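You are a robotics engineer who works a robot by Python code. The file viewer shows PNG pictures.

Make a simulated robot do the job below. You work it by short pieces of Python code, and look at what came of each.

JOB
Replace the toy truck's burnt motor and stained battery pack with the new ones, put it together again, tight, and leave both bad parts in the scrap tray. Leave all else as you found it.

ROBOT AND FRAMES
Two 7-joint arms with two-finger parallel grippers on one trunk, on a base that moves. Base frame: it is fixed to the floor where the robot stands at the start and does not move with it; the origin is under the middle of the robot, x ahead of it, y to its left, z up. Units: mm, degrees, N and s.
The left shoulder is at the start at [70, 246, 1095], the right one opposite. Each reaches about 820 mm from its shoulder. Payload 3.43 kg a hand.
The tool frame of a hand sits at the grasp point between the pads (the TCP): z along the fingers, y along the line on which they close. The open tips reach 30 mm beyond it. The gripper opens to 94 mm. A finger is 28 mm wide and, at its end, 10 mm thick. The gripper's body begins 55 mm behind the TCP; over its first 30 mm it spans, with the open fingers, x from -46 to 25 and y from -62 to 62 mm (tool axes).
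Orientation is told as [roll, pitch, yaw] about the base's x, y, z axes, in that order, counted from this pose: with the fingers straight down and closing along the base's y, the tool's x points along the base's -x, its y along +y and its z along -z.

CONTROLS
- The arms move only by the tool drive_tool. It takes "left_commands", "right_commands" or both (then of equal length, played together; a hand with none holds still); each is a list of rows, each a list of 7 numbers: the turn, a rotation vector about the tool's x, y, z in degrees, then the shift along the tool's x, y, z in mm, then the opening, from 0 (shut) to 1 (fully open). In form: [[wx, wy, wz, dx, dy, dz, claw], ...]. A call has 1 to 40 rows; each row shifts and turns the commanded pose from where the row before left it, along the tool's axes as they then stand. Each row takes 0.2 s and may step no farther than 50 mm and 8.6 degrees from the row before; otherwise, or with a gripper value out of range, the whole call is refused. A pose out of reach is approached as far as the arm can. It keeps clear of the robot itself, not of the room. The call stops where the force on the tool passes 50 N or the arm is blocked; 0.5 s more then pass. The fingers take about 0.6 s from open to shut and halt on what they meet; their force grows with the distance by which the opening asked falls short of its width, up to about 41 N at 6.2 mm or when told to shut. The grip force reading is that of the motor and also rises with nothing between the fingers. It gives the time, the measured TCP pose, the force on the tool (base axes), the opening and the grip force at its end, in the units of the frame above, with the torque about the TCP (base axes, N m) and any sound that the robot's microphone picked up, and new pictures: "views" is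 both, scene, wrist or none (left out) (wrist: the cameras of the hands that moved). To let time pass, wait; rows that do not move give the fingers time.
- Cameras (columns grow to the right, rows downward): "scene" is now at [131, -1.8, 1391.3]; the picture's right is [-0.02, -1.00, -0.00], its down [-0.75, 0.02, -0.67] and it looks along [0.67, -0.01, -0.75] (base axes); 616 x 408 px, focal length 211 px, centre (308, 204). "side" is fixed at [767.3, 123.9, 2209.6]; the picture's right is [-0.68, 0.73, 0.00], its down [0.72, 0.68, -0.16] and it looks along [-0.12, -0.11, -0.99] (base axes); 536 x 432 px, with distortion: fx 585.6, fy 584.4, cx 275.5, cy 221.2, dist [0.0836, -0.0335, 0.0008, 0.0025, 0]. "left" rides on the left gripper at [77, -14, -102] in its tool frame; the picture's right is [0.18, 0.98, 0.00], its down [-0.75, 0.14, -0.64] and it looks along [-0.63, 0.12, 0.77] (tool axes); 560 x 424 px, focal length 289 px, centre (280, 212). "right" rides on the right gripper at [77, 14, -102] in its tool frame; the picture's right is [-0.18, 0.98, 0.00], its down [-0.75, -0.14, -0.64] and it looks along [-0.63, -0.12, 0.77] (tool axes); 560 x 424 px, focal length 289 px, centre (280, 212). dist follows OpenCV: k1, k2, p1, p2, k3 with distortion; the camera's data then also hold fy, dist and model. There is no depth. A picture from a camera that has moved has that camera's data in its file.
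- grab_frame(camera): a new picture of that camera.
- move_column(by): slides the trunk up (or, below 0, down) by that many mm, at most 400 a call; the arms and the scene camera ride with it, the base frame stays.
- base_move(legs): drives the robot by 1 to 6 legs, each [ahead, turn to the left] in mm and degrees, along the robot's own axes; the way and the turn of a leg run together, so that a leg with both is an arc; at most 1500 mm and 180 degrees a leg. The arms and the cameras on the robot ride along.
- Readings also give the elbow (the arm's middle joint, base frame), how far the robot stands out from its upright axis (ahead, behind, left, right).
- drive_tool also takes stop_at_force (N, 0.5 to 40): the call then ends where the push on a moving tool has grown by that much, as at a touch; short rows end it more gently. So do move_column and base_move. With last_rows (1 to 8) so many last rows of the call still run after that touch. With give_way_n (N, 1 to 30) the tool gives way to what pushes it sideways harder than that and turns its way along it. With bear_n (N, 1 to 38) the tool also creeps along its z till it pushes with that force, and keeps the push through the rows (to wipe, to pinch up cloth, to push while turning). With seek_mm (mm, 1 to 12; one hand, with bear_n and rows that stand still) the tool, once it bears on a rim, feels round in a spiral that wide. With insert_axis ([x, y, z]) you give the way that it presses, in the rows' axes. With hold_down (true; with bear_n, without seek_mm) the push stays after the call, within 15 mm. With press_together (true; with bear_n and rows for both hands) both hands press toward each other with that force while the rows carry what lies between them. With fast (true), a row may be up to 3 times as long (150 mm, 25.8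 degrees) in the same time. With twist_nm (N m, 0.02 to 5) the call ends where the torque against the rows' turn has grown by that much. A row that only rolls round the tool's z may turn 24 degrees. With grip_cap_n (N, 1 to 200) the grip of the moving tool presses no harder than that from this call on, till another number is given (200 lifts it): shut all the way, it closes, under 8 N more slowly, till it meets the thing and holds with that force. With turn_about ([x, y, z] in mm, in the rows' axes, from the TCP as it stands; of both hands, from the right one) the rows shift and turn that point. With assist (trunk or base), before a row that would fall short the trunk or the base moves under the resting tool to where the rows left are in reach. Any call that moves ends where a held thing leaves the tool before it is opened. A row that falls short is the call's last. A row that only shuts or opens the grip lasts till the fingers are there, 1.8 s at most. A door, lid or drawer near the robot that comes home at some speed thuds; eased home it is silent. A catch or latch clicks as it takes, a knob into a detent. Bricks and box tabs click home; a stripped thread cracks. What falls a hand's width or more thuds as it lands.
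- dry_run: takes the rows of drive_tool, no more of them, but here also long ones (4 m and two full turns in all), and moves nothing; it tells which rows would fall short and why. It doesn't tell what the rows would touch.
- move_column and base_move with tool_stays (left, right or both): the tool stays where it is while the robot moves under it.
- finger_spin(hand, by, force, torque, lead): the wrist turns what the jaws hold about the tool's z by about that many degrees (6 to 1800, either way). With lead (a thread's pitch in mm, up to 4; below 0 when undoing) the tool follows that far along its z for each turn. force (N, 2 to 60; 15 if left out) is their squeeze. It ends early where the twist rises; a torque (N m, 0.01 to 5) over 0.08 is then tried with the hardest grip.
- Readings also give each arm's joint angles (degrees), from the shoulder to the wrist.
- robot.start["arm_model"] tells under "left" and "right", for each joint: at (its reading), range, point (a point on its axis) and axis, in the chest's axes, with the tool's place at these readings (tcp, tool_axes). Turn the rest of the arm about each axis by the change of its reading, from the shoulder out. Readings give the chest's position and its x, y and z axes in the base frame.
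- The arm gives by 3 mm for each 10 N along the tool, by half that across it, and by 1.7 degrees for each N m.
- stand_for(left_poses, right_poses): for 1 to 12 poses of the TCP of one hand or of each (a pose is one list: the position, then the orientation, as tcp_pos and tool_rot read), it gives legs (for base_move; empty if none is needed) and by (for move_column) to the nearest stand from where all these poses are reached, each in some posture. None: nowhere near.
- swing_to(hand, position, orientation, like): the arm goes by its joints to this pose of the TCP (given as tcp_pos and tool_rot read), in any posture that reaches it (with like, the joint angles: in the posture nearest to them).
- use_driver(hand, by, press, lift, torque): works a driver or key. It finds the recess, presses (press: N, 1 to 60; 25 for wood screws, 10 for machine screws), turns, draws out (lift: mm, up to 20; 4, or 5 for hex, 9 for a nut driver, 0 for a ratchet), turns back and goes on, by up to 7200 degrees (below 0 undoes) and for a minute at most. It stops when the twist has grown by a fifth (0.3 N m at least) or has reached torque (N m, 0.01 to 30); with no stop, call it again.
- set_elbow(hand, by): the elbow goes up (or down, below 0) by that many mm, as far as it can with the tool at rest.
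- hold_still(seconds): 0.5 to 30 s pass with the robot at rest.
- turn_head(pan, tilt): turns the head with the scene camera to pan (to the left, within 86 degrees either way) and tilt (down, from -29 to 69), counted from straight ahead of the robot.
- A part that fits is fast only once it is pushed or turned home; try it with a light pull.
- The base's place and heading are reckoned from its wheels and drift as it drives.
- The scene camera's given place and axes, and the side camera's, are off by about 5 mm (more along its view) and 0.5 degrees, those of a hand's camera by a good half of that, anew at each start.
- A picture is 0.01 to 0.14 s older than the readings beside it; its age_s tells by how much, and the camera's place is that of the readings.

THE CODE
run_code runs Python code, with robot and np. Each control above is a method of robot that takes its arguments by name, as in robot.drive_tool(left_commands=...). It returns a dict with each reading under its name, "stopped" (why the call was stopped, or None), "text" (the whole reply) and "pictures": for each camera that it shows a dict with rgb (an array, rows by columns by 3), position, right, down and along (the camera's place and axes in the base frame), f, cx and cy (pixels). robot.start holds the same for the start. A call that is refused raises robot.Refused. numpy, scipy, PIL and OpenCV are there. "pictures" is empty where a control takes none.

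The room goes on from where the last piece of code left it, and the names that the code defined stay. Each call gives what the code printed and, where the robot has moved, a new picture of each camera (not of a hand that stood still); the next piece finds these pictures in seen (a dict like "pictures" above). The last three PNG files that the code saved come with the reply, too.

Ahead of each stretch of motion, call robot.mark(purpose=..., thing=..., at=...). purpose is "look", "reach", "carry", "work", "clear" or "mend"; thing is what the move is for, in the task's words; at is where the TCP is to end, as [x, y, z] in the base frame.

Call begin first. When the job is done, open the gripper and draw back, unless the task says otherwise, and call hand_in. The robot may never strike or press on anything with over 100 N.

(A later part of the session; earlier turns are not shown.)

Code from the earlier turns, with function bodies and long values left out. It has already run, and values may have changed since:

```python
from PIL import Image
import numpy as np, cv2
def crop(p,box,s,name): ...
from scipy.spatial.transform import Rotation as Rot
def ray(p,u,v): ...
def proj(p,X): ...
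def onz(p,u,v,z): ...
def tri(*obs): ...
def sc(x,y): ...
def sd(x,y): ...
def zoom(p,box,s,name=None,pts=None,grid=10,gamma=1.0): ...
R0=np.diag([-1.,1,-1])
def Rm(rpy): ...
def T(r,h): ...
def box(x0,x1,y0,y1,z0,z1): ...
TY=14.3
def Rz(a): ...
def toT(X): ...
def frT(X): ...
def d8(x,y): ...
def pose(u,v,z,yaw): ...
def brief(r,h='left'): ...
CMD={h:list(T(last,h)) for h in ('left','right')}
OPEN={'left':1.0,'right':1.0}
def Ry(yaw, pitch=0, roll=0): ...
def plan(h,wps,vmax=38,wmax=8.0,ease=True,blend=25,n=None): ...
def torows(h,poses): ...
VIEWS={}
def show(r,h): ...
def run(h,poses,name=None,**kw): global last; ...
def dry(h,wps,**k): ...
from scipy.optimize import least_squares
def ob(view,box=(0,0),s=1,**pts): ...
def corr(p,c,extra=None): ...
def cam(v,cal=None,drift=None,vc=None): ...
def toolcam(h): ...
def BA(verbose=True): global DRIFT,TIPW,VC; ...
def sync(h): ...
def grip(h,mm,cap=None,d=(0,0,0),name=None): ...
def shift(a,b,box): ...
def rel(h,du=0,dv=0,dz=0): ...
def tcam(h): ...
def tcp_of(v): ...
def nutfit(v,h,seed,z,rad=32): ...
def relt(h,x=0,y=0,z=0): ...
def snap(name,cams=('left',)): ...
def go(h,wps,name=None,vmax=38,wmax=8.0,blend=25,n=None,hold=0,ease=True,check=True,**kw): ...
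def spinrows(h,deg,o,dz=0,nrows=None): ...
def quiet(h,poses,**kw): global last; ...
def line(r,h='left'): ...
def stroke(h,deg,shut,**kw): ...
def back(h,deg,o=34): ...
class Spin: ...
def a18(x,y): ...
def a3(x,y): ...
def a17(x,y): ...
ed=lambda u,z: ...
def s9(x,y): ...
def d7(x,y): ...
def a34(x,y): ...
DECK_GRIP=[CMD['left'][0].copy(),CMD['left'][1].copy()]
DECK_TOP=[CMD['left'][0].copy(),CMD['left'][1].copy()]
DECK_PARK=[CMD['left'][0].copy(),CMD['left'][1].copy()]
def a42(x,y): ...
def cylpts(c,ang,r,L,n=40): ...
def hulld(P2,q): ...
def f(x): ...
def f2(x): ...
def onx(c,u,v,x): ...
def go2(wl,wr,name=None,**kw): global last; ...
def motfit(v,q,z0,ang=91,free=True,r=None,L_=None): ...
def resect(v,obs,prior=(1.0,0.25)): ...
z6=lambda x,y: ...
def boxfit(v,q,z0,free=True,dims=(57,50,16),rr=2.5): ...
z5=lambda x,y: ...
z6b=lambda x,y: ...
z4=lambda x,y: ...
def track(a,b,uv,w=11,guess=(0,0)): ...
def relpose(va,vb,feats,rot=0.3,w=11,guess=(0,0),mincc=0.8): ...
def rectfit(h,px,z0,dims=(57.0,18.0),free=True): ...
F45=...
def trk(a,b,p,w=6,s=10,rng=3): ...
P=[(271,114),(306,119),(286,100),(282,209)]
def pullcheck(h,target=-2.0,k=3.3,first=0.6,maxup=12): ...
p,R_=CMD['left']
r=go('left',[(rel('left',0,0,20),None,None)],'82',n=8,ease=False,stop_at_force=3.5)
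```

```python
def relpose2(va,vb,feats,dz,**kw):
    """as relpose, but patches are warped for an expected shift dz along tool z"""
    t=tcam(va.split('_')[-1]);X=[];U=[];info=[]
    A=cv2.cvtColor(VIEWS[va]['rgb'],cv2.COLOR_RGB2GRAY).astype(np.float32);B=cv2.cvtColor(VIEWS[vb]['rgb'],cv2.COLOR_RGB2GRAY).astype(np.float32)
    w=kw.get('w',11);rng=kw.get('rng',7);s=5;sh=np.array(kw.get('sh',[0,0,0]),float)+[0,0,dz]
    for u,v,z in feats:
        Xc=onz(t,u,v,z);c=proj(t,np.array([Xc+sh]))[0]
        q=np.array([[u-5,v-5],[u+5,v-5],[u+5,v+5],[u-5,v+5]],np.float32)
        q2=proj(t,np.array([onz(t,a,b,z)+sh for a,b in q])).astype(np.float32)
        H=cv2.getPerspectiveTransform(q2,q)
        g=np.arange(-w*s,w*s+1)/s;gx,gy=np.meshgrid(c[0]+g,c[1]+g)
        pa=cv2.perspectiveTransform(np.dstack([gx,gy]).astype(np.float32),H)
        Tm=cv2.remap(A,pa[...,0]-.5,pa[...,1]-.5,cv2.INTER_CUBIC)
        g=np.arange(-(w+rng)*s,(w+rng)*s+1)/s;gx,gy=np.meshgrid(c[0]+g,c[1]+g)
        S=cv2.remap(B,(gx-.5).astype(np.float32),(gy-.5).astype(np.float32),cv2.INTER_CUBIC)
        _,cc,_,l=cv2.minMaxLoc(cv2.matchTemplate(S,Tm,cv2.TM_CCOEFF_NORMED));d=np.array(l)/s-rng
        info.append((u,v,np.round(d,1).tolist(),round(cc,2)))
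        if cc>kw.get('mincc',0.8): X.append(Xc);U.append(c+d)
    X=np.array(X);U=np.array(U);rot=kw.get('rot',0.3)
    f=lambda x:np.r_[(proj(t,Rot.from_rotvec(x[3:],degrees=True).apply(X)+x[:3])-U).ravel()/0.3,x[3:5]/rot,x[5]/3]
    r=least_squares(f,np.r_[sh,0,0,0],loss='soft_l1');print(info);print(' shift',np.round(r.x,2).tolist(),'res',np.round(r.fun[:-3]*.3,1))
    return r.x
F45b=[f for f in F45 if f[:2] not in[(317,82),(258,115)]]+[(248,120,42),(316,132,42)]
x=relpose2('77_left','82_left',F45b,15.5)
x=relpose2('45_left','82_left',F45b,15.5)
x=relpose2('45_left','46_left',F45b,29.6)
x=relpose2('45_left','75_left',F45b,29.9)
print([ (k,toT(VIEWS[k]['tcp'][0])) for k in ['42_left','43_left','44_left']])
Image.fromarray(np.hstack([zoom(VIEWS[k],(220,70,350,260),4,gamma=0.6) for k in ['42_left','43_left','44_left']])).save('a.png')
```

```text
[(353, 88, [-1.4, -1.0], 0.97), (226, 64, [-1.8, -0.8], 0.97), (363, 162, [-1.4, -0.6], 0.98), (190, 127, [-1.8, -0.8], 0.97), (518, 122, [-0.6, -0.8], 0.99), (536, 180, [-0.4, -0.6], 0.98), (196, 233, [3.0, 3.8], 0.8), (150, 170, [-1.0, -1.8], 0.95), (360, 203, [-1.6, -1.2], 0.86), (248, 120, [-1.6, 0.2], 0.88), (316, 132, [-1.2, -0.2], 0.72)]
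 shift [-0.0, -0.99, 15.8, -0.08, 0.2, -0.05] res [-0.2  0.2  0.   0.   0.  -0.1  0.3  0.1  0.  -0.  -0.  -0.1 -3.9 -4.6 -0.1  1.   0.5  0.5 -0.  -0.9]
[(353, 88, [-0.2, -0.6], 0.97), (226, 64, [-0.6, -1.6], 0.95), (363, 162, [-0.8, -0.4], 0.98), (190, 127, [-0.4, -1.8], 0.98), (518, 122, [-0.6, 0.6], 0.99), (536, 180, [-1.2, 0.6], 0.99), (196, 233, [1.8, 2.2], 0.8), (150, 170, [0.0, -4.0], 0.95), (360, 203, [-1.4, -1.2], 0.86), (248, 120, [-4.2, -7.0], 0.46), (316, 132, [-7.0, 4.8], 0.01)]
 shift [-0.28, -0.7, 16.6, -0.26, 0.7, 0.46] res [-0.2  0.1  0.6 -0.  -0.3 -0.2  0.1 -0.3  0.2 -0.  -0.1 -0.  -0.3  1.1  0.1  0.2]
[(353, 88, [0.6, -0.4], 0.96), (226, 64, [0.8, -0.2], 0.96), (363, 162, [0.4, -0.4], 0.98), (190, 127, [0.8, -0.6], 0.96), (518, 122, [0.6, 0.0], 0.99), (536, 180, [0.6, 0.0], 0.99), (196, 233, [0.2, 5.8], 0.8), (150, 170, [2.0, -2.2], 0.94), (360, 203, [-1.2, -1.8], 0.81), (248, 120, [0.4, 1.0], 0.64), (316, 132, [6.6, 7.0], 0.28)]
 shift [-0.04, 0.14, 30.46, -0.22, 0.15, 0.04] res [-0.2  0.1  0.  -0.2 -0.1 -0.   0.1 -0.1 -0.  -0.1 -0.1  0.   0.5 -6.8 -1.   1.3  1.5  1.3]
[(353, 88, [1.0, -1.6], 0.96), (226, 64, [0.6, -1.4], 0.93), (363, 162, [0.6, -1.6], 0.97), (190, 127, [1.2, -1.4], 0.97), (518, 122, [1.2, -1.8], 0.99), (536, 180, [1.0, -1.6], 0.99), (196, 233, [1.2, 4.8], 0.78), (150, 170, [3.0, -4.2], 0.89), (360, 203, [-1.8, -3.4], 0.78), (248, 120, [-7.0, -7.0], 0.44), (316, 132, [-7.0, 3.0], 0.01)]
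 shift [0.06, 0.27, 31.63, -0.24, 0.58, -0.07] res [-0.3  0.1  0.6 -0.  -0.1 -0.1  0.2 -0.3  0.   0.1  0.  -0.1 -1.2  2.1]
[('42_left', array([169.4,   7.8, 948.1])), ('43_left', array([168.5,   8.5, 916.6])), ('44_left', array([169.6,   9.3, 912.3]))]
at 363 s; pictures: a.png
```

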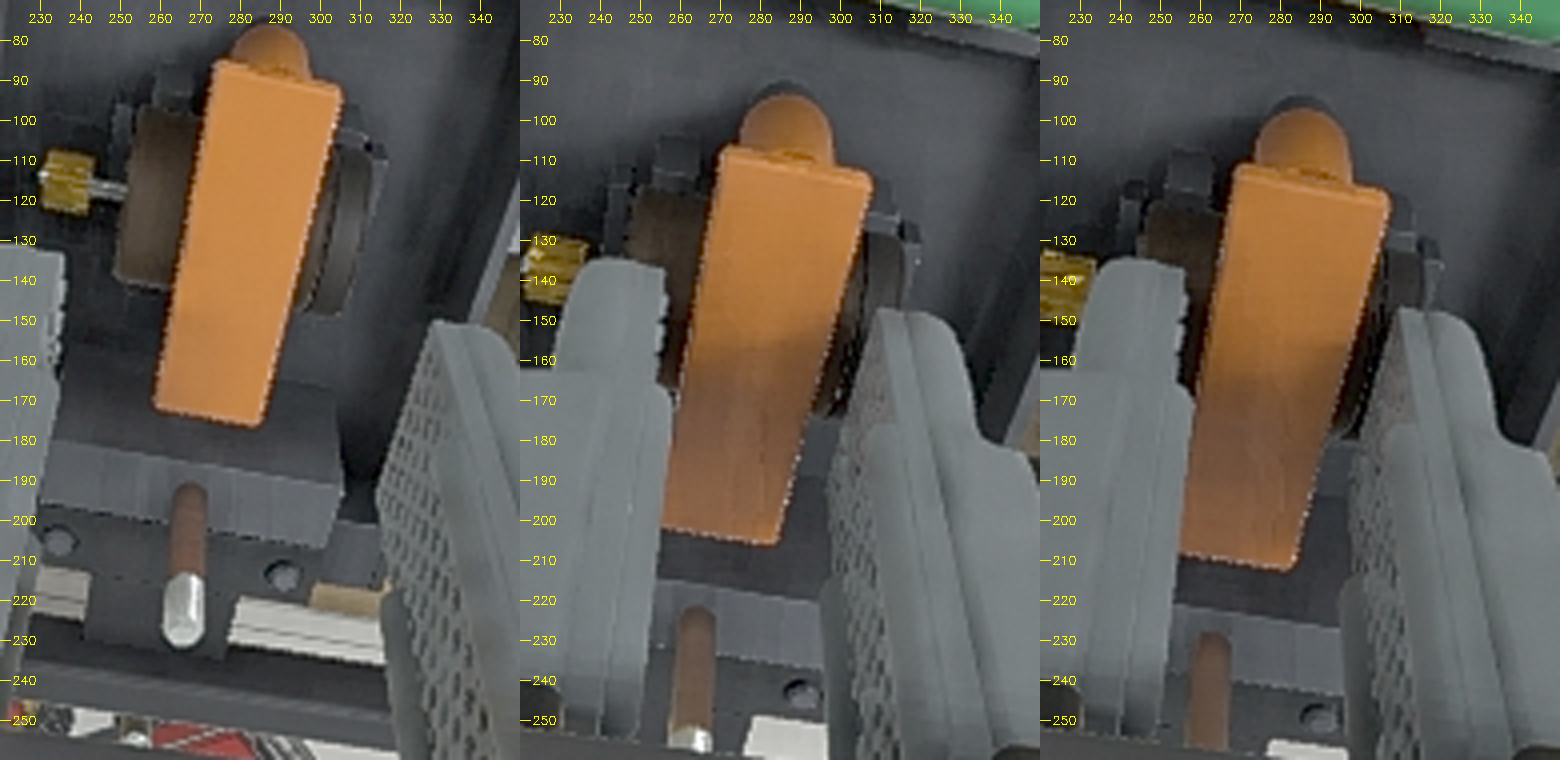

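```python
t=tcam('left')
for pa,pb in [((273.5,85),(268.5,111)),((305.5,91.5),(307,117.5)),((285.5,176.5),(283.5,212.5))]:
    f=least_squares(lambda X:np.r_[proj(t,np.array([X+[0,0,35.8]]))[0]-pa,proj(t,np.array([X]))[0]-pb],[0,0,20]);print(np.round(f.x,1),np.round(f.fun,1))
robot.mark(purpose='mend',thing='motor clamp',at=[float(x) for x in frT([168.9,9.2,912.3])])
p1=relt('left',0,-0.9,0.5);p2=relt('left',0,-0.7,18)
r=go('left',[(p1,None,None),(p2,None,None)],'83',n=12,blend=0.3,ease=False,stop_at_force=2.5)
x=relpose2('77_left','83_left',F45b,0)
```

```text
[32.3 -9.3 17.6] [-1.8 -0.1  1.5  0.1]
[29.   8.8 27.7] [-2.   0.4  1.6 -0.3]
[-21.9   8.   19.8] [-1.5  0.   1.3 -0. ]
t=365.7 left T=[168.2   8.8 912.4] rot=[ 0.  -0.1  1.6] cmdT=[168.2   8.8 912.4] F=[-0.1 -0.3  1.5] M=[0.03, -0.01, 0.01] w=17.1 gf=27.7 stop=stopped in row 12 (left hand): the force on the tool changed by as much as was asked; the commanded pose now lies on the row's line, as far along as the tool got
    q [107.1, 22.6, 56.7, 103.0, -59.1, -72.0, 94.8] {"left joints allow a turn about the tool's z of": [280.0, -130.0], 'stopped in row 12 (left hand)': "the force on the tool changed by as much as was asked; the commanded pose now lies on the row's line, as far along as the tool got"}
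[(353, 88, [0.0, -0.2], 0.99), (226, 64, [-0.2, -0.2], 0.99), (363, 162, [0.0, -0.2], 1.0), (190, 127, [-0.2, -0.2], 0.99), (518, 122, [0.0, -0.2], 0.99), (536, 180, [0.0, -0.2], 0.99), (196, 233, [0.0, 0.0], 1.0), (150, 170, [0.0, 0.0], 0.99), (360, 203, [0.0, -0.2], 0.95), (248, 120, [0.0, 0.0], 0.97), (316, 132, [0.2, -0.2], 0.98)]
 shift [0.09, 0.0, -0.04, 0.04, 0.0, -0.02] res [ 0.  -0.   0.1  0.   0.   0.   0.1  0.1  0.  -0.   0.  -0.  -0.  -0.  -0.1 -0.   0.   0.1 -0.  -0.1 -0.2  0. ]
at 366 s; pictures: scene, left, side
```

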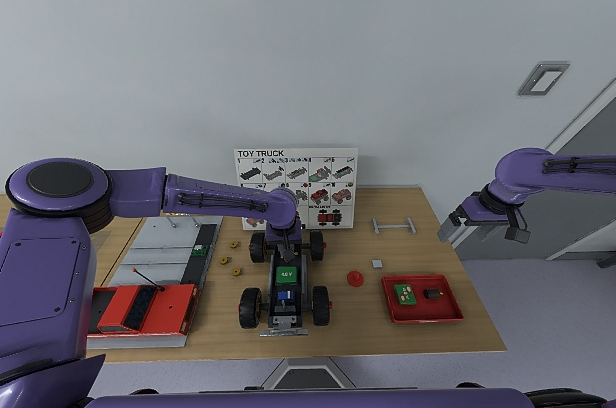

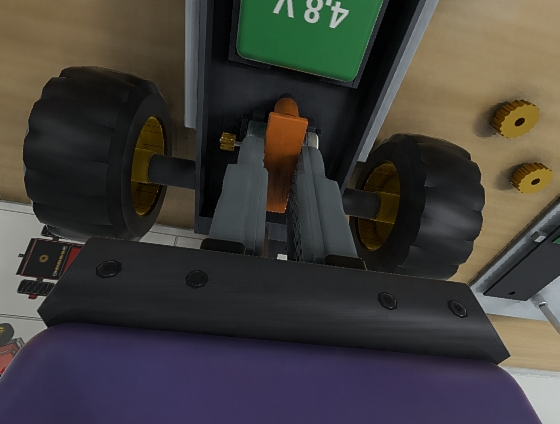

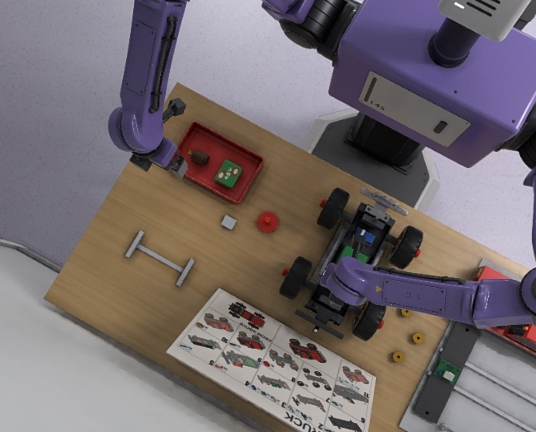

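```python
CMD['left'][1]=Ry(1.5)
robot.mark(purpose='work',thing='motor clamp',at=[float(x) for x in rel('left',0,0,6)])
p,R_=CMD['left'];up=lambda d:p+np.array([0,0,d])
r=run('left',[(p,R_,26/94),(up(6),R_,26/94),(up(14),R_,26/94),(up(18),R_,26/94),(up(18),R_,0)],'84')
```

```text
t=368.4 left T=[168.1   8.9 930.5] rot=[-0.1 -0.1  1.6] cmdT=[168.2   8.8 930.4] F=[-0.2 -0.4  0.4] M=[0.01, -0.01, 0.0] w=0.2 gf=31.5 stop=None
    q [109.6, 23.1, 57.0, 104.0, -56.5, -73.2, 94.7] {"left joints allow a turn about the tool's z of": [280.0, -130.0]}
at 368 s; pictures: scene, left, side
```

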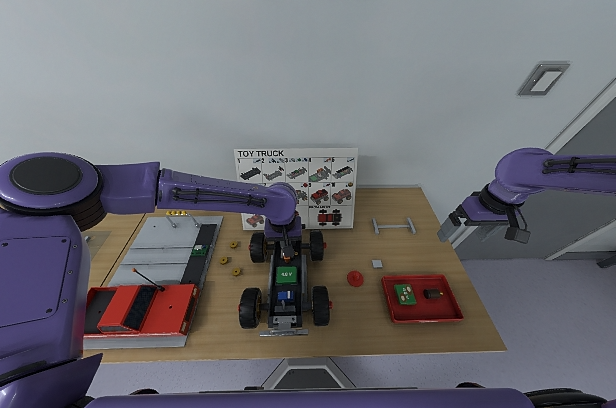

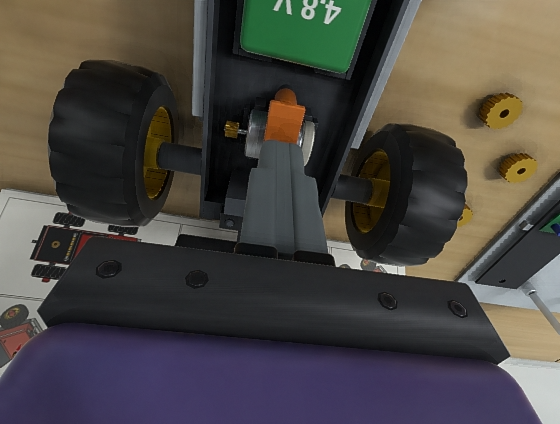

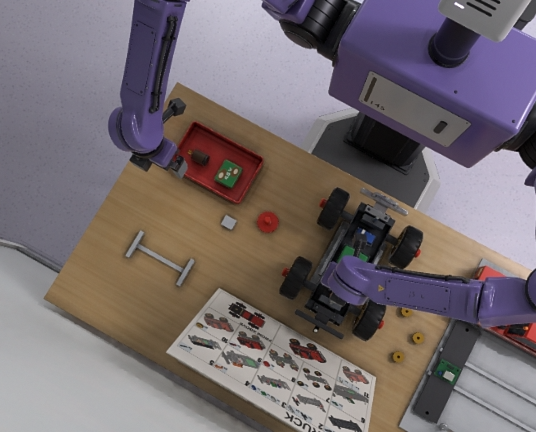

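```python
r=go('left',[(rel('left',0,0,-16),None,None)],n=6,ease=False,stop_at_force=4)
if r['stopped']:
    p,R_=CMD['left']
    r=run('left',[(p,R_,0)]*7,'85',bear_n=25)
```

```text
t=370.4 left T=[169.6   8.6 916.7] rot=[ 0.  -0.1  1.6] cmdT=[169.6   8.6 916.7] F=[-0.2  0.5 -0.2] M=[-0.01, 0.01, 0.01] w=0.2 gf=31.1 stop=stopped in row 6 (left hand): the force on the tool changed by as much as was asked; the commanded pose now lies on the row's line, as far along as the tool got
    q [108.4, 22.2, 56.0, 103.1, -57.9, -71.6, 94.3] {"left joints allow a turn about the tool's z of": [280.0, -130.0], 'heard': 'snap', 'stopped in row 6 (left hand)': "the force on the tool changed by as much as was asked; the commanded pose now lies on the row's line, as far along as the tool got"}
t=371.9 left T=[169.5   8.5 916.3] rot=[-0.1 -0.3  1.6] cmdT=[169.5   8.5 916.3] F=[ 0.   1.7 25.3] M=[0.1, 0.19, -0.02] w=0.2 gf=31.9 stop=None
    q [108.3, 22.0, 55.8, 102.7, -57.9, -71.2, 93.9] {'left_mean force': [-0.29, 1.78, 19.1], 'right_mean force': [-0.05, 0.05, -0.01], "left joints allow a turn about the tool's z of": [280.0, -130.0]}
at 372 s; pictures: scene, left, side
```

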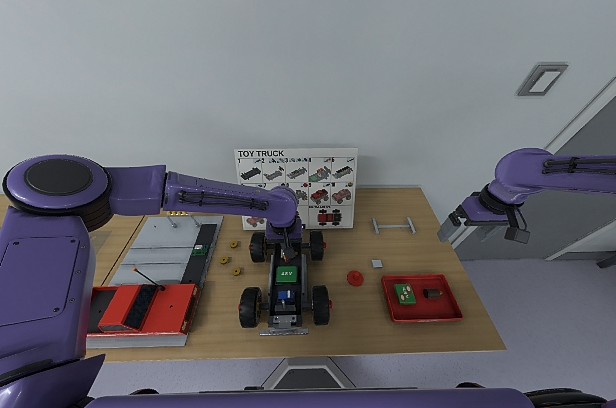

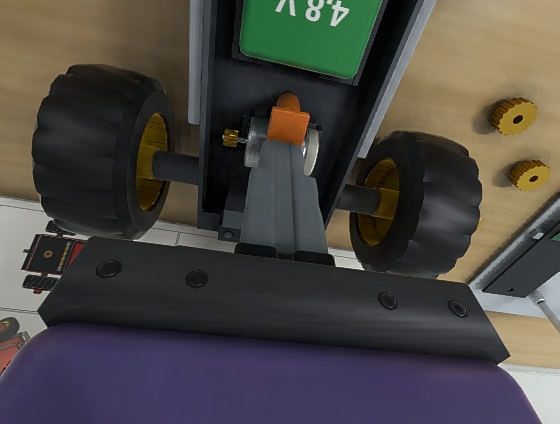

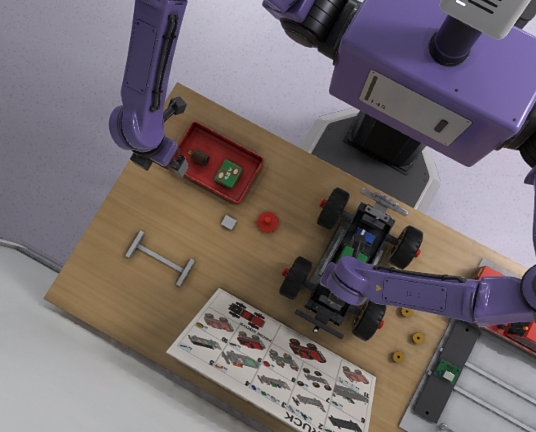

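```python
for k in ['34_left','35_left','36_left','37_left','38_left','39_left','40_left','41_left']:
    p,R_=VIEWS[k]['tcp'];print(k,toT(p),np.round(Rot.from_matrix(Rz(-TY)@R_@R0.T).as_euler('xyz',degrees=True),1))
print(toT(DECK_PARK[0]),toT(DECK_GRIP[0]),toT(DECK_TOP[0]))
Image.fromarray(np.hstack([VIEWS[k]['rgb'] for k in ['39_left','40_left','41_left']])).save('a.png')
Image.fromarray(np.vstack([np.hstack([VIEWS[k]['rgb'] for k in ['34_left','35_left','36_left']]),np.hstack([VIEWS[k]['rgb'] for k in ['37_left','38_left','38_left']])])).save('b.png')
robot.mark(purpose='clear',thing='motor clamp',at=[float(x) for x in frT([169,9,945])])
p,R_=CMD['left']
r=run('left',[(p+np.array([0,0,d]),R_,0) for d in (4,9,15,25,36,42)])
sync('left');CMD['left'][1]=Ry(1.5)
```

```text
34_left [106.6  10.1 967.2] [-0.1 -0.3 -0.1]
35_left [106.3   9.1 909. ] [ 0.  -0.2  0.9]
36_left [107.    9.  914.6] [-0.  -0.1  0.9]
37_left [107.8   9.1 939.5] [-0.  -0.1  0.9]
38_left [106.4   8.8 981. ] [ 0.  -0.2  0.9]
39_left [211.7 319.  851.9] [-0.1 -0.3  1. ]
40_left [211.6 318.9 836.1] [-0.  -0.1  0.9]
41_left [211.8 318.8 836. ] [-0.  -0.1  0.9]
[211.6 318.9 836.1] [106.   7. 908.] [106.   7. 980.]
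t=373.7 left T=[170.    9.3 947.6] rot=[-0.1 -0.1  1.6] cmdT=[169.5   8.5 958.3] F=[-0.4  0.6  0.3] M=[-0.04, 0.01, 0.02] w=0.2 gf=31.2 stop=None
    q [112.0, 23.4, 57.3, 104.4, -53.8, -74.5, 94.2] {"left joints allow a turn about the tool's z of": [290.0, -130.0]}
at 374 s; pictures: scene, left, side, a.png, b.png
```

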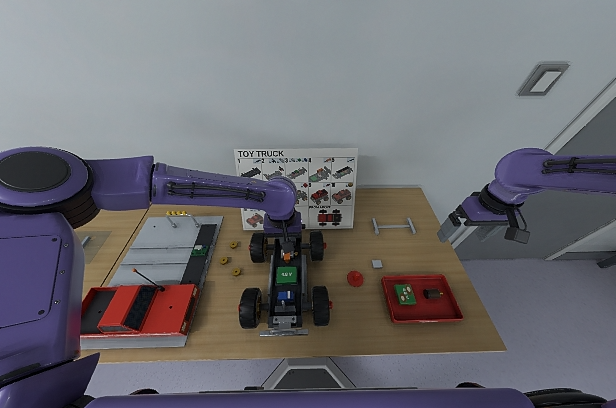

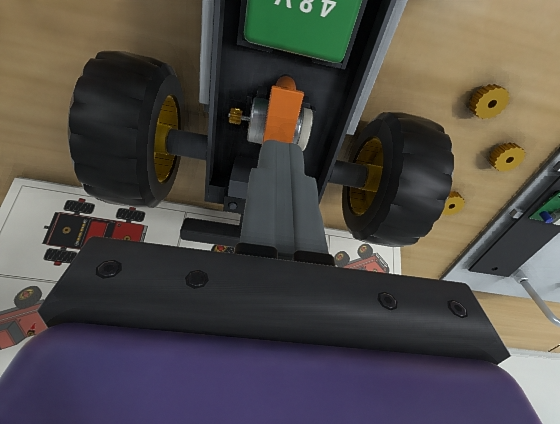

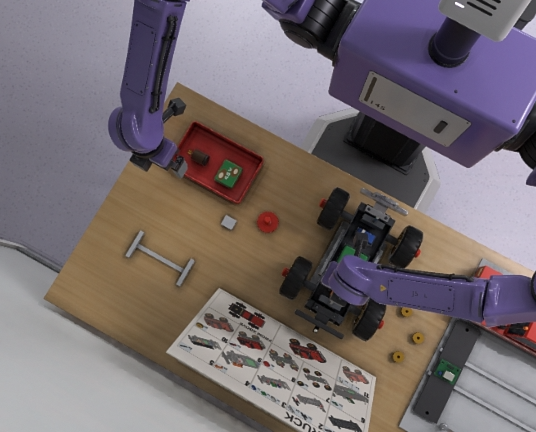

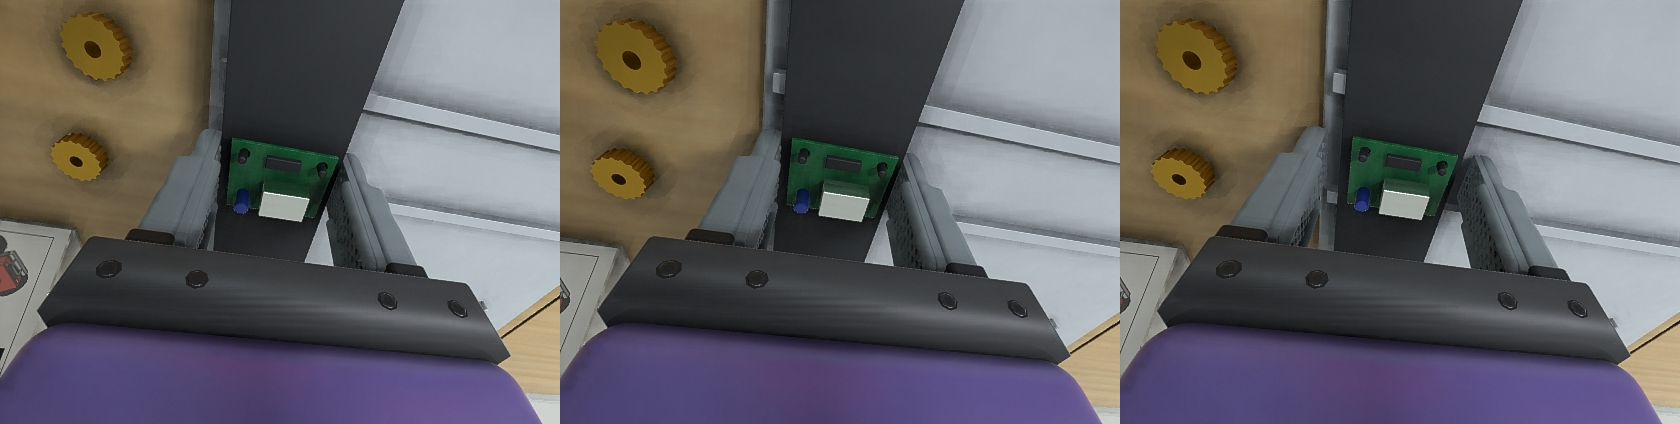

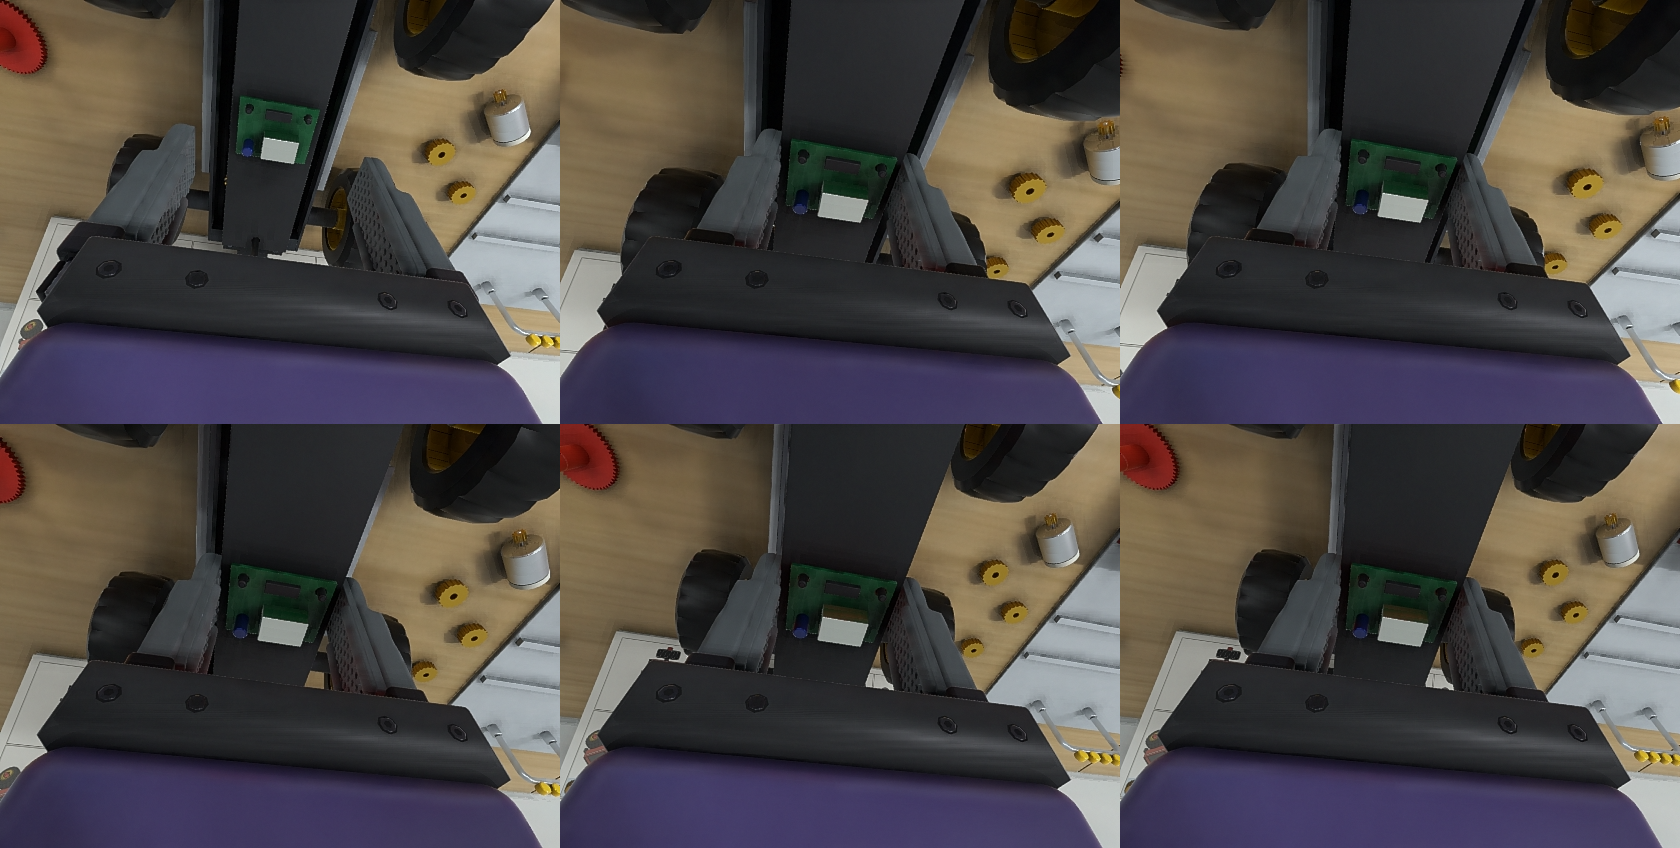

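```python
robot.mark(purpose='reach',thing='deck',at=[float(x) for x in DECK_PARK[0]])
Rd=DECK_PARK[1]
r=go('left',[(frT([175,60,975]),None,20),(frT([205,290,950]),Rd,72),(frT([211.6,318.9,900]),Rd,72),(frT([211.6,318.9,856]),Rd,72)],'86',blend=30)
FD=[(245,152,16),(322,168,16),(283,162,15),(241,203,8),(284,205,3),(233,140,20),(336,155,20)]
x=relpose2('41_left','86_left',FD,20,w=9)
```

```text
t=376.7 left T=[210.1 318.8 855.6] rot=[0.  0.2 0.9] cmdT=[211.6 318.9 856. ] F=[-0.3 -0.8 -0.6] M=[0.02, 0.03, 0.03] w=71.8 gf=0.0 stop=None
    q [105.5, 60.8, 46.0, 95.3, -65.2, -69.7, 50.5] {"left joints allow a turn about the tool's z of": [220.0, -210.0]}
[(245, 152, [1.2, 3.2], 0.89), (322, 168, [0.6, 3.0], 0.92), (283, 162, [-2.2, 2.8], 0.91), (241, 203, [0.8, 3.2], 0.8), (284, 205, [-0.4, 4.0], 0.83), (233, 140, [1.2, 3.6], 0.95), (336, 155, [0.6, 3.0], 0.65)]
 shift [-1.75, 0.61, 20.08, -0.12, 0.03, 0.05] res [-0.3  0.1 -0.3  0.2  2.8  0.4  0.9 -1.1 -0.2 -0.2]
at 377 s; pictures: scene, left, side
```

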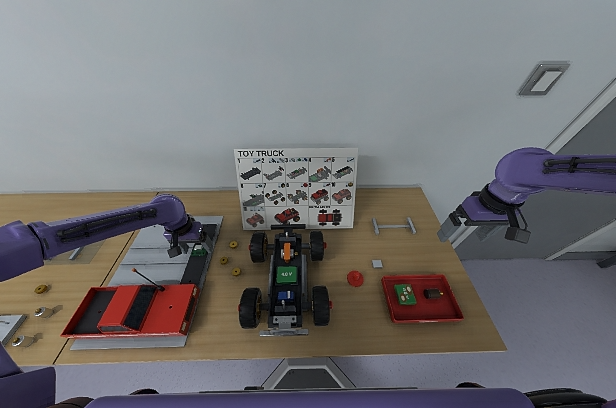

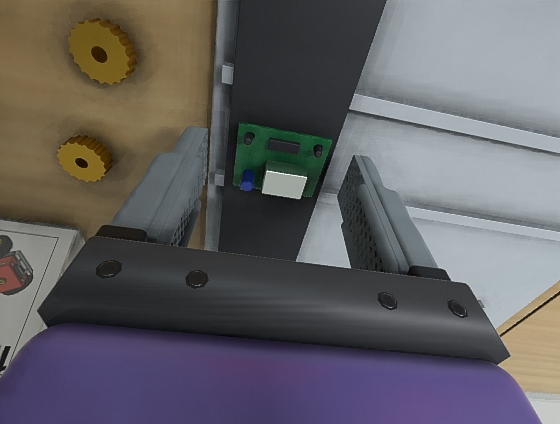

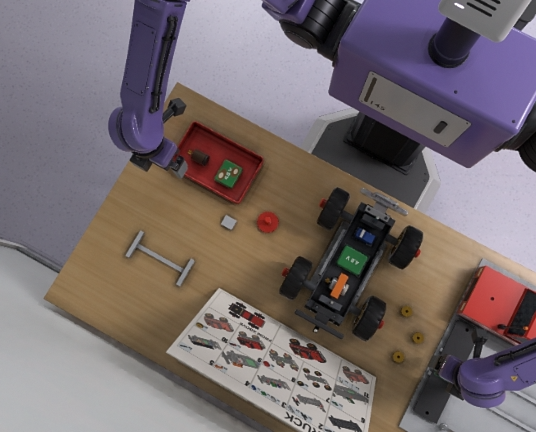

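```python
r=go('left',[(relt('left',-1.7,0.5,19.8),None,72)],'87',n=6,ease=False,stop_at_force=3)
x=relpose2('41_left','87_left',FD,0,w=9)
if not r['stopped'] and np.abs(x[:3]).max()<1.0:
    r=grip('left',0,35,name='88')
    x=relpose2('35_left','88_left',FD,0,w=9)
```

```text
t=378.4 left T=[211.9 319.8 836.4] rot=[0.  0.2 0.9] cmdT=[213.3 319.4 836.2] F=[-0.7  0.1 -0.6] M=[0.0, 0.02, 0.03] w=71.8 gf=0.0 stop=None
    q [102.7, 58.8, 45.7, 92.8, -65.9, -66.3, 48.9] {"left joints allow a turn about the tool's z of": [220.0, -210.0]}
[(245, 152, [0.6, -2.8], 0.93), (322, 168, [0.8, -2.6], 0.95), (283, 162, [3.8, -2.0], 0.94), (241, 203, [0.2, -2.0], 0.85), (284, 205, [2.8, -2.2], 0.69), (233, 140, [0.4, -2.6], 0.96), (336, 155, [0.8, -2.6], 0.89)]
 shift [1.3, 0.1, 0.07, 0.13, -0.05, 0.05] res [-0.1  0.2  0.1  0.2 -3.1 -0.5  0.2 -0.1  0.  -0.   0.1  0.1]
at 378 s; pictures: scene, left, side
```

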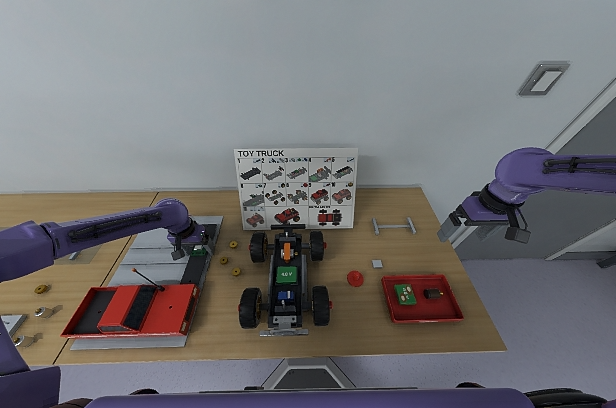

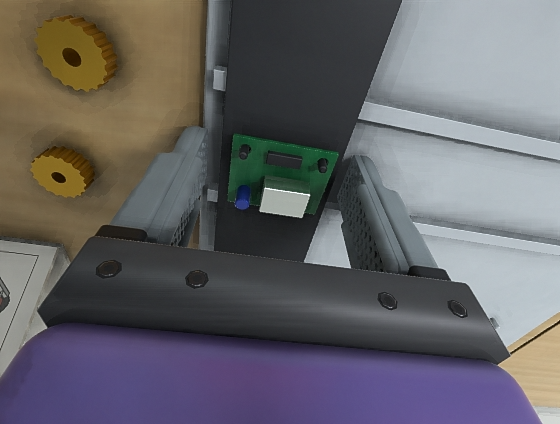

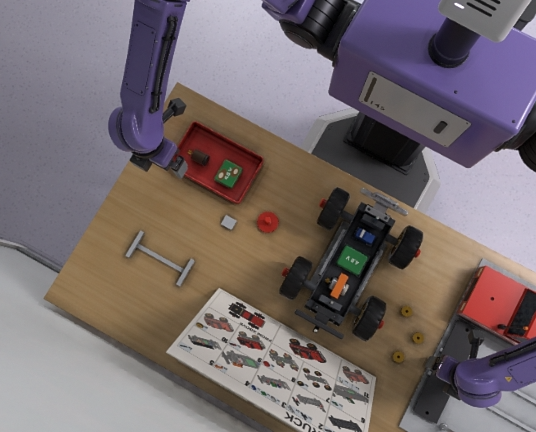

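```python
r=grip('left',0,35,name='88')
assert 55<r['left_gripper_width']<59
robot.mark(purpose='carry',thing='deck',at=[float(x) for x in DECK_GRIP[0]])
Rg=DECK_GRIP[1]
print(np.round(Rot.from_matrix(Rz(-TY)@Rg@R0.T).as_euler('xyz',degrees=True),2))
r=go('left',[(rel('left',0,0,40),None,None),(frT([205,290,940]),Rg,None),(frT([125,110,990]),Rg,None),(frT([107.5,8.5,981]),Rg,None)],'89',blend=25,vmax=32)
x=relpose2('38_left','89_left',FD,0,w=9)
Image.fromarray(cv2.resize(np.hstack([VIEWS[k]['rgb'] for k in ['38_left','89_left']]),None,fx=1.6,fy=1.6,interpolation=cv2.INTER_CUBIC)).save('a.png')
```

```text
t=379.2 left T=[212.  319.7 836.2] rot=[0.  0.2 0.9] cmdT=[213.3 319.4 836.2] F=[0.5 0.2 1. ] M=[0.01, 0.05, 0.02] w=57.2 gf=32.3 stop=None
    q [102.6, 58.8, 45.7, 92.7, -65.9, -66.3, 48.9] {'left_mean force': [0.06, 0.06, 0.4], 'right_mean force': [-0.3, 0.14, 0.11], "left joints allow a turn about the tool's z of": [220.0, -210.0]}
[0.  0.  1.1]
t=382.8 left T=[108.2   9.2 981.7] rot=[0.  0.2 0.9] cmdT=[107.5   8.5 981. ] F=[ 0.3 -0.2  0. ] M=[-0.0, 0.02, -0.02] w=57.2 gf=31.8 stop=None
    q [119.4, 26.8, 58.7, 117.9, -51.7, -75.6, 102.3] {"left joints allow a turn about the tool's z of": [320.0, -130.0]}
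[(245, 152, [1.4, -3.8], 0.81), (322, 168, [0.8, -4.0], 0.88), (283, 162, [1.0, -4.0], 0.91), (241, 203, [1.2, -3.4], 0.9), (284, 205, [7.0, -3.0], 0.99), (233, 140, [1.4, -4.0], 0.96), (336, 155, [0.0, -3.8], 0.81)]
 shift [1.16, 0.38, 1.6, 0.25, -0.1, -0.01] res [-0.1  0.   0.1  0.1  0.1  0.2  0.1 -0.3 -5.8 -1.  -0.1  0.3  0.8 -0. ]
at 383 s; pictures: scene, left, side, a.png
```

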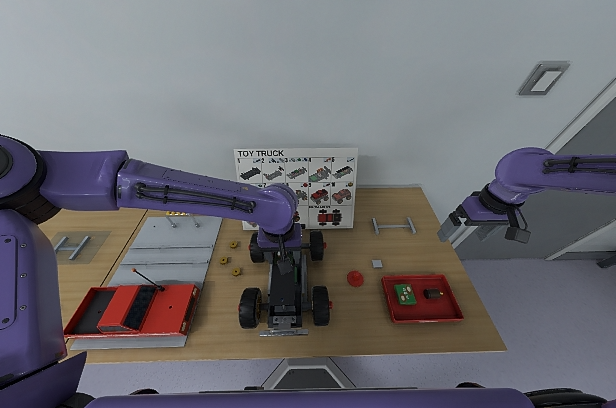

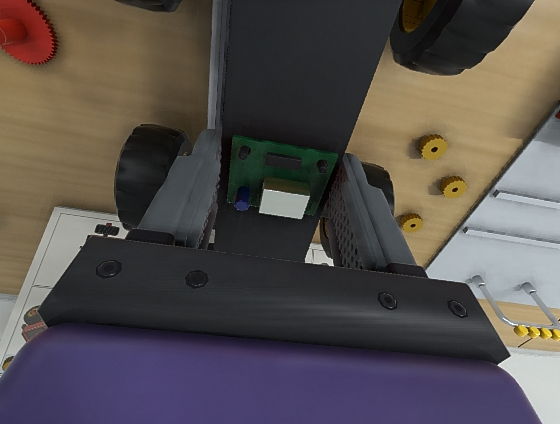

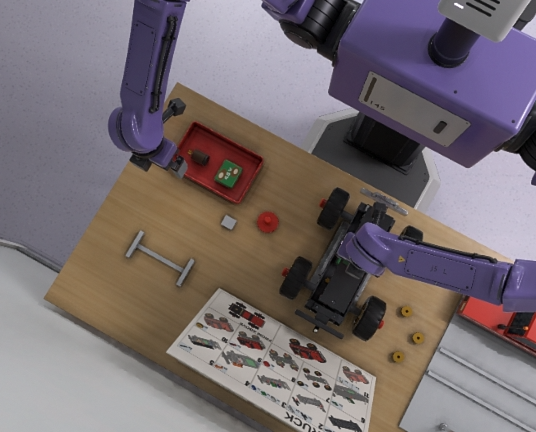

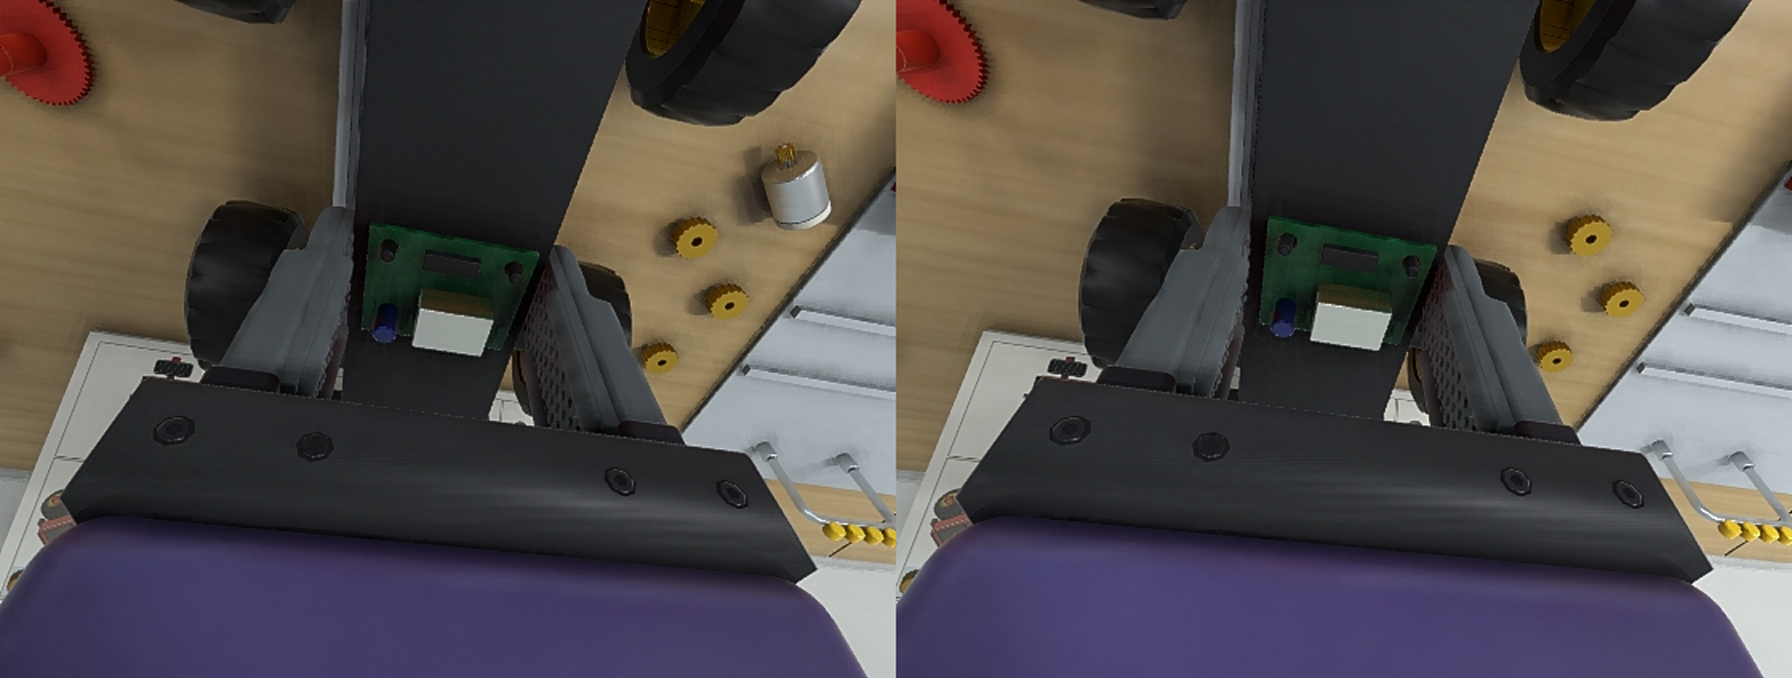

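```python
FW=[(394,45,95),(420,72,100),(445,75,110),(405,30,115),(165,10,110),(135,128,105),(180,130,105),(118,170,90),(388,180,95),(214,100,135),(214,30,135),(326,235,130),(186,150,125)]
FT=[(435,150,169),(454,187,169),(412,223,169),(45,55,175),(52,30,175),(497,196,172),(466,232,172),(58,208,178),(108,230,178)]
xw=relpose2('38_left','89_left',FW,0,w=9)
xt=relpose2('38_left','89_left',FT,0,w=9)
xd=relpose2('35_left','89_left',FD,0,w=9,rot=0.2)
xd=relpose2('35_left','38_left',FD,0,w=9,rot=0.2)
A=VIEWS['38_left']['rgb'];B=VIEWS['89_left']['rgb']
g=lambda a:(255*(cv2.cvtColor(a,cv2.COLOR_RGB2GRAY)/255.)**0.55).astype(np.uint8)
Image.fromarray(cv2.resize(np.dstack([g(A),g(B),g(B)])[:290,:],None,fx=3.2,fy=3.2,interpolation=cv2.INTER_CUBIC)).save('a.png')
```

```text
[(394, 45, [-1.2, -2.0], 0.99), (420, 72, [-1.6, -3.0], 0.99), (445, 75, [-1.0, -3.0], 1.0), (405, 30, [-1.0, -2.8], 0.87), (165, 10, [-2.0, -2.8], 0.94), (135, 128, [-1.0, -1.8], 0.99), (180, 130, [-1.2, -1.8], 0.97), (118, 170, [-1.0, -2.4], 0.99), (388, 180, [-0.6, -2.0], 0.99), (214, 100, [-1.0, -4.0], 0.97), (214, 30, [-1.0, -7.0], 0.94), (326, 235, [-0.4, -0.8], 0.97), (186, 150, [-0.2, 0.0], 0.89)]
 shift [1.32, -1.23, 0.81, -0.1, -0.07, -0.1] res [-0.1 -1.1  0.6  0.1  0.2  0.3 -0.1 -0.1  0.5  0.1 -0.1 -0.2  0.1 -0.3 -0.   0.4 -0.1 -0.   0.   2.1 -0.2  4.7 -0.  -0.4 -0.7 -1.7]
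[(435, 150, [-1.0, -1.6], 0.98), (454, 187, [-1.0, -1.4], 0.99), (412, 223, [-0.8, -1.0], 0.98), (45, 55, [-1.4, -1.4], 0.88), (52, 30, [-1.6, -1.6], 0.95), (497, 196, [-1.2, -1.4], 0.98), (466, 232, [-0.8, -1.2], 0.99), (58, 208, [-1.6, -0.2], 0.98), (108, 230, [-1.0, -0.2], 0.96)]
 shift [1.52, -0.45, 0.89, 0.19, -0.23, 0.01] res [-0.   0.1  0.   0.   0.  -0.1 -0.1  0.   0.1  0.1  0.1 -0.  -0.1 -0.   0.1 -0.1 -0.2 -0. ]
[(245, 152, [1.2, -3.8], 0.85), (322, 168, [0.8, -4.0], 0.85), (283, 162, [0.8, -4.0], 0.94), (241, 203, [1.2, -3.4], 0.9), (284, 205, [0.8, -4.0], 0.99), (233, 140, [1.2, -3.8], 0.96), (336, 155, [0.0, -4.0], 0.81)]
 shift [1.03, 0.25, 1.84, 0.02, -0.02, -0.19] res [-0.1  0.  -0.2  0.   0.   0.1 -0.  -0.4  0.1 -0.1 -0.1  0.2  0.5  0.1]
[(245, 152, [0.0, 0.0], 0.95), (322, 168, [0.0, 0.0], 0.97), (283, 162, [-0.2, 0.0], 0.95), (241, 203, [0.0, 0.0], 0.99), (284, 205, [6.6, 1.0], 0.99), (233, 140, [0.0, 0.0], 0.98), (336, 155, [0.0, -0.2], 0.96)]
 shift [0.09, 0.02, -0.16, 0.04, 0.0, -0.09] res [-0.   0.1  0.1 -0.1  0.2  0.   0.   0.1 -6.5 -0.9 -0.1  0.1  0.1  0.1]
at 383 s; pictures: a.png
```

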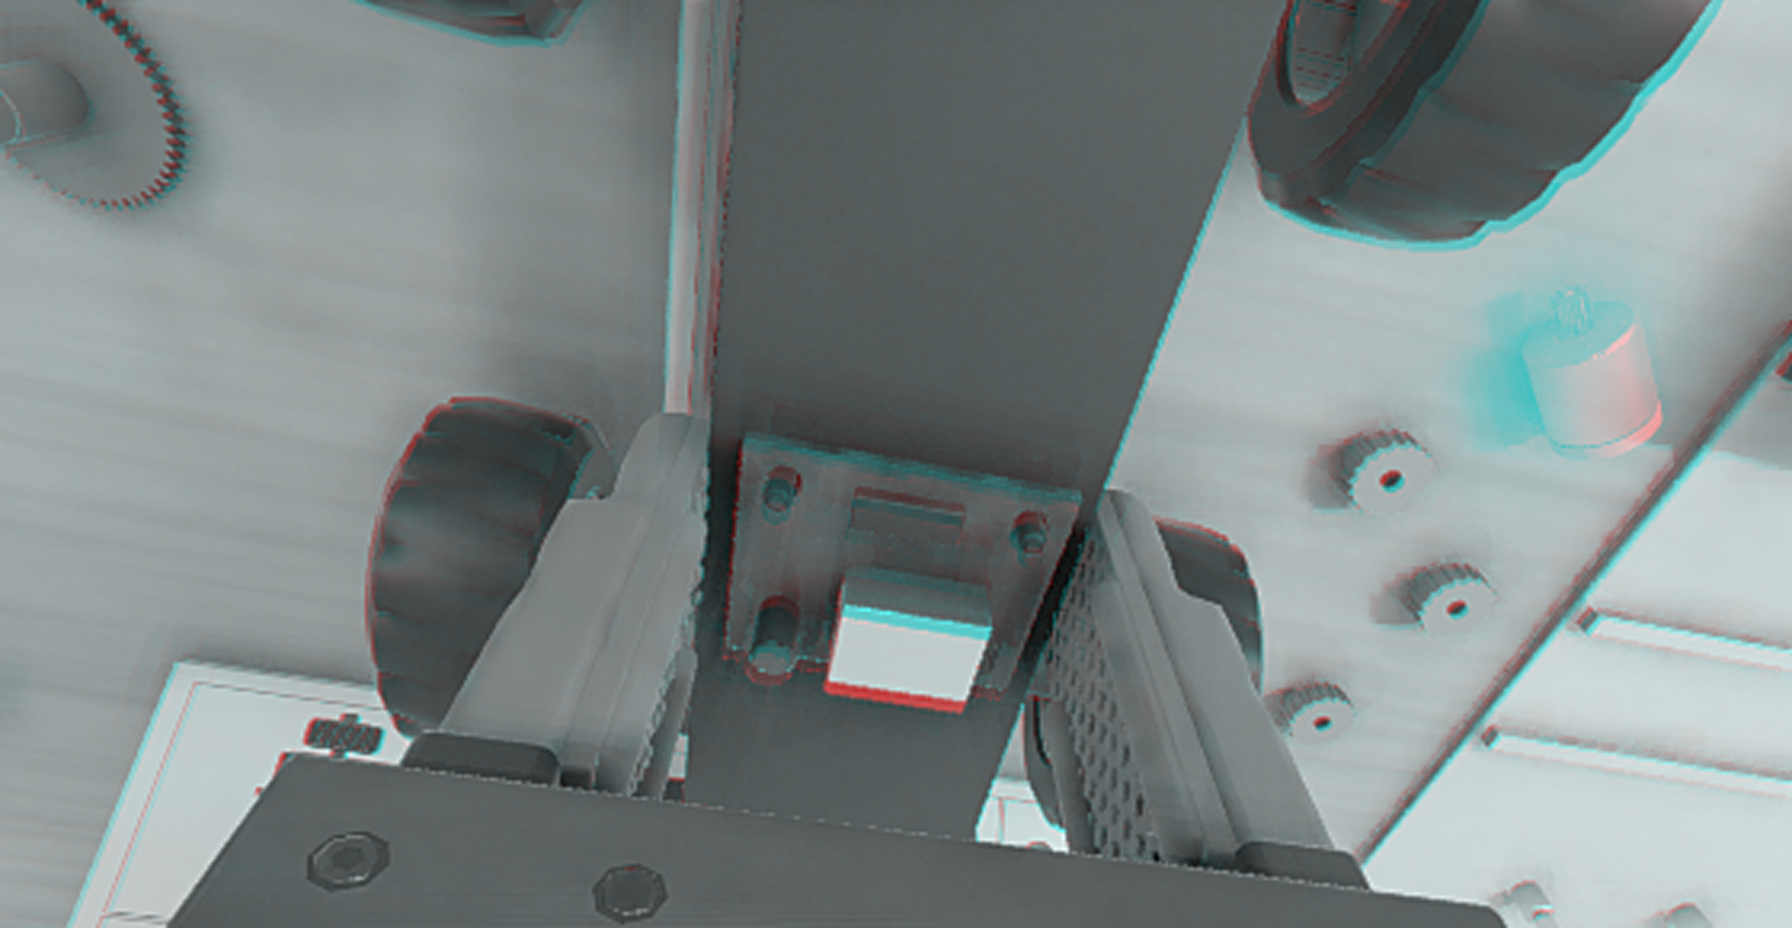

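```python
for k,dz in [('37_left',-41.5),('36_left',-66.4),('35_left',-72)]:
    print(k);x=relpose2('38_left',k,FT,dz,w=8,mincc=0.75)
Image.fromarray(np.hstack([zoom(VIEWS['0_scene'] if 0 else seen['scene'],(250,230,330,345),7,gamma=0.6),zoom(VIEWS['38_scene'],(250,230,330,345),7,gamma=0.6)])).save('a.png')
```

```text
37_left
[(435, 150, [-0.6, 0.0], 0.99), (454, 187, [-0.4, 0.0], 0.99), (412, 223, [-0.4, 0.0], 0.98), (45, 55, [-1.2, -0.6], 0.93), (52, 30, [-0.6, -0.6], 0.92), (497, 196, [-0.4, 0.0], 0.94), (466, 232, [-0.4, -0.2], 0.95), (58, 208, [-1.4, 0.0], 0.98), (108, 230, [-0.8, -5.8], 0.27)]
 shift [0.58, -0.13, -41.51, 0.07, -0.13, 0.07] res [ 0.2 -0.1 -0.1 -0.   0.   0.   0.2  0.  -0.4 -0.1 -0.1 -0.  -0.1  0.2  0.3  0.1]
36_left
[(435, 150, [-0.2, -1.0], 0.99), (454, 187, [-0.2, -0.8], 0.98), (412, 223, [-0.2, -0.6], 0.97), (45, 55, [7.0, -6.6], 0.26), (52, 30, [5.8, 7.0], 0.33), (497, 196, [-0.2, -0.6], 0.88), (466, 232, [-0.4, -1.0], 0.88), (58, 208, [-1.0, -0.8], 0.97), (108, 230, [-1.8, -2.0], 0.32)]
 shift [0.74, -0.28, -66.29, 0.05, 0.04, 0.05] res [ 0.   0.1 -0.  -0.  -0.1 -0.1 -0.1 -0.2  0.1  0.3  0.  -0. ]
35_left
[(435, 150, [-1.0, -0.4], 0.99), (454, 187, [-0.8, -0.4], 0.99), (412, 223, [-0.6, -0.4], 0.98), (45, 55, [-7.0, -7.0], 0.0), (52, 30, [-7.0, -7.0], 0.0), (497, 196, [-1.0, -0.4], 0.85), (466, 232, [-1.0, -0.8], 0.87), (58, 208, [-1.4, -0.2], 0.97), (108, 230, [3.2, -6.6], 0.33)]
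 shift [0.12, -0.34, -72.1, 0.11, 0.05, 0.06] res [ 0.2 -0.  -0.1 -0.  -0.2 -0.  -0.  -0.1  0.1  0.3  0.   0. ]
at 383 s; pictures: a.png
```

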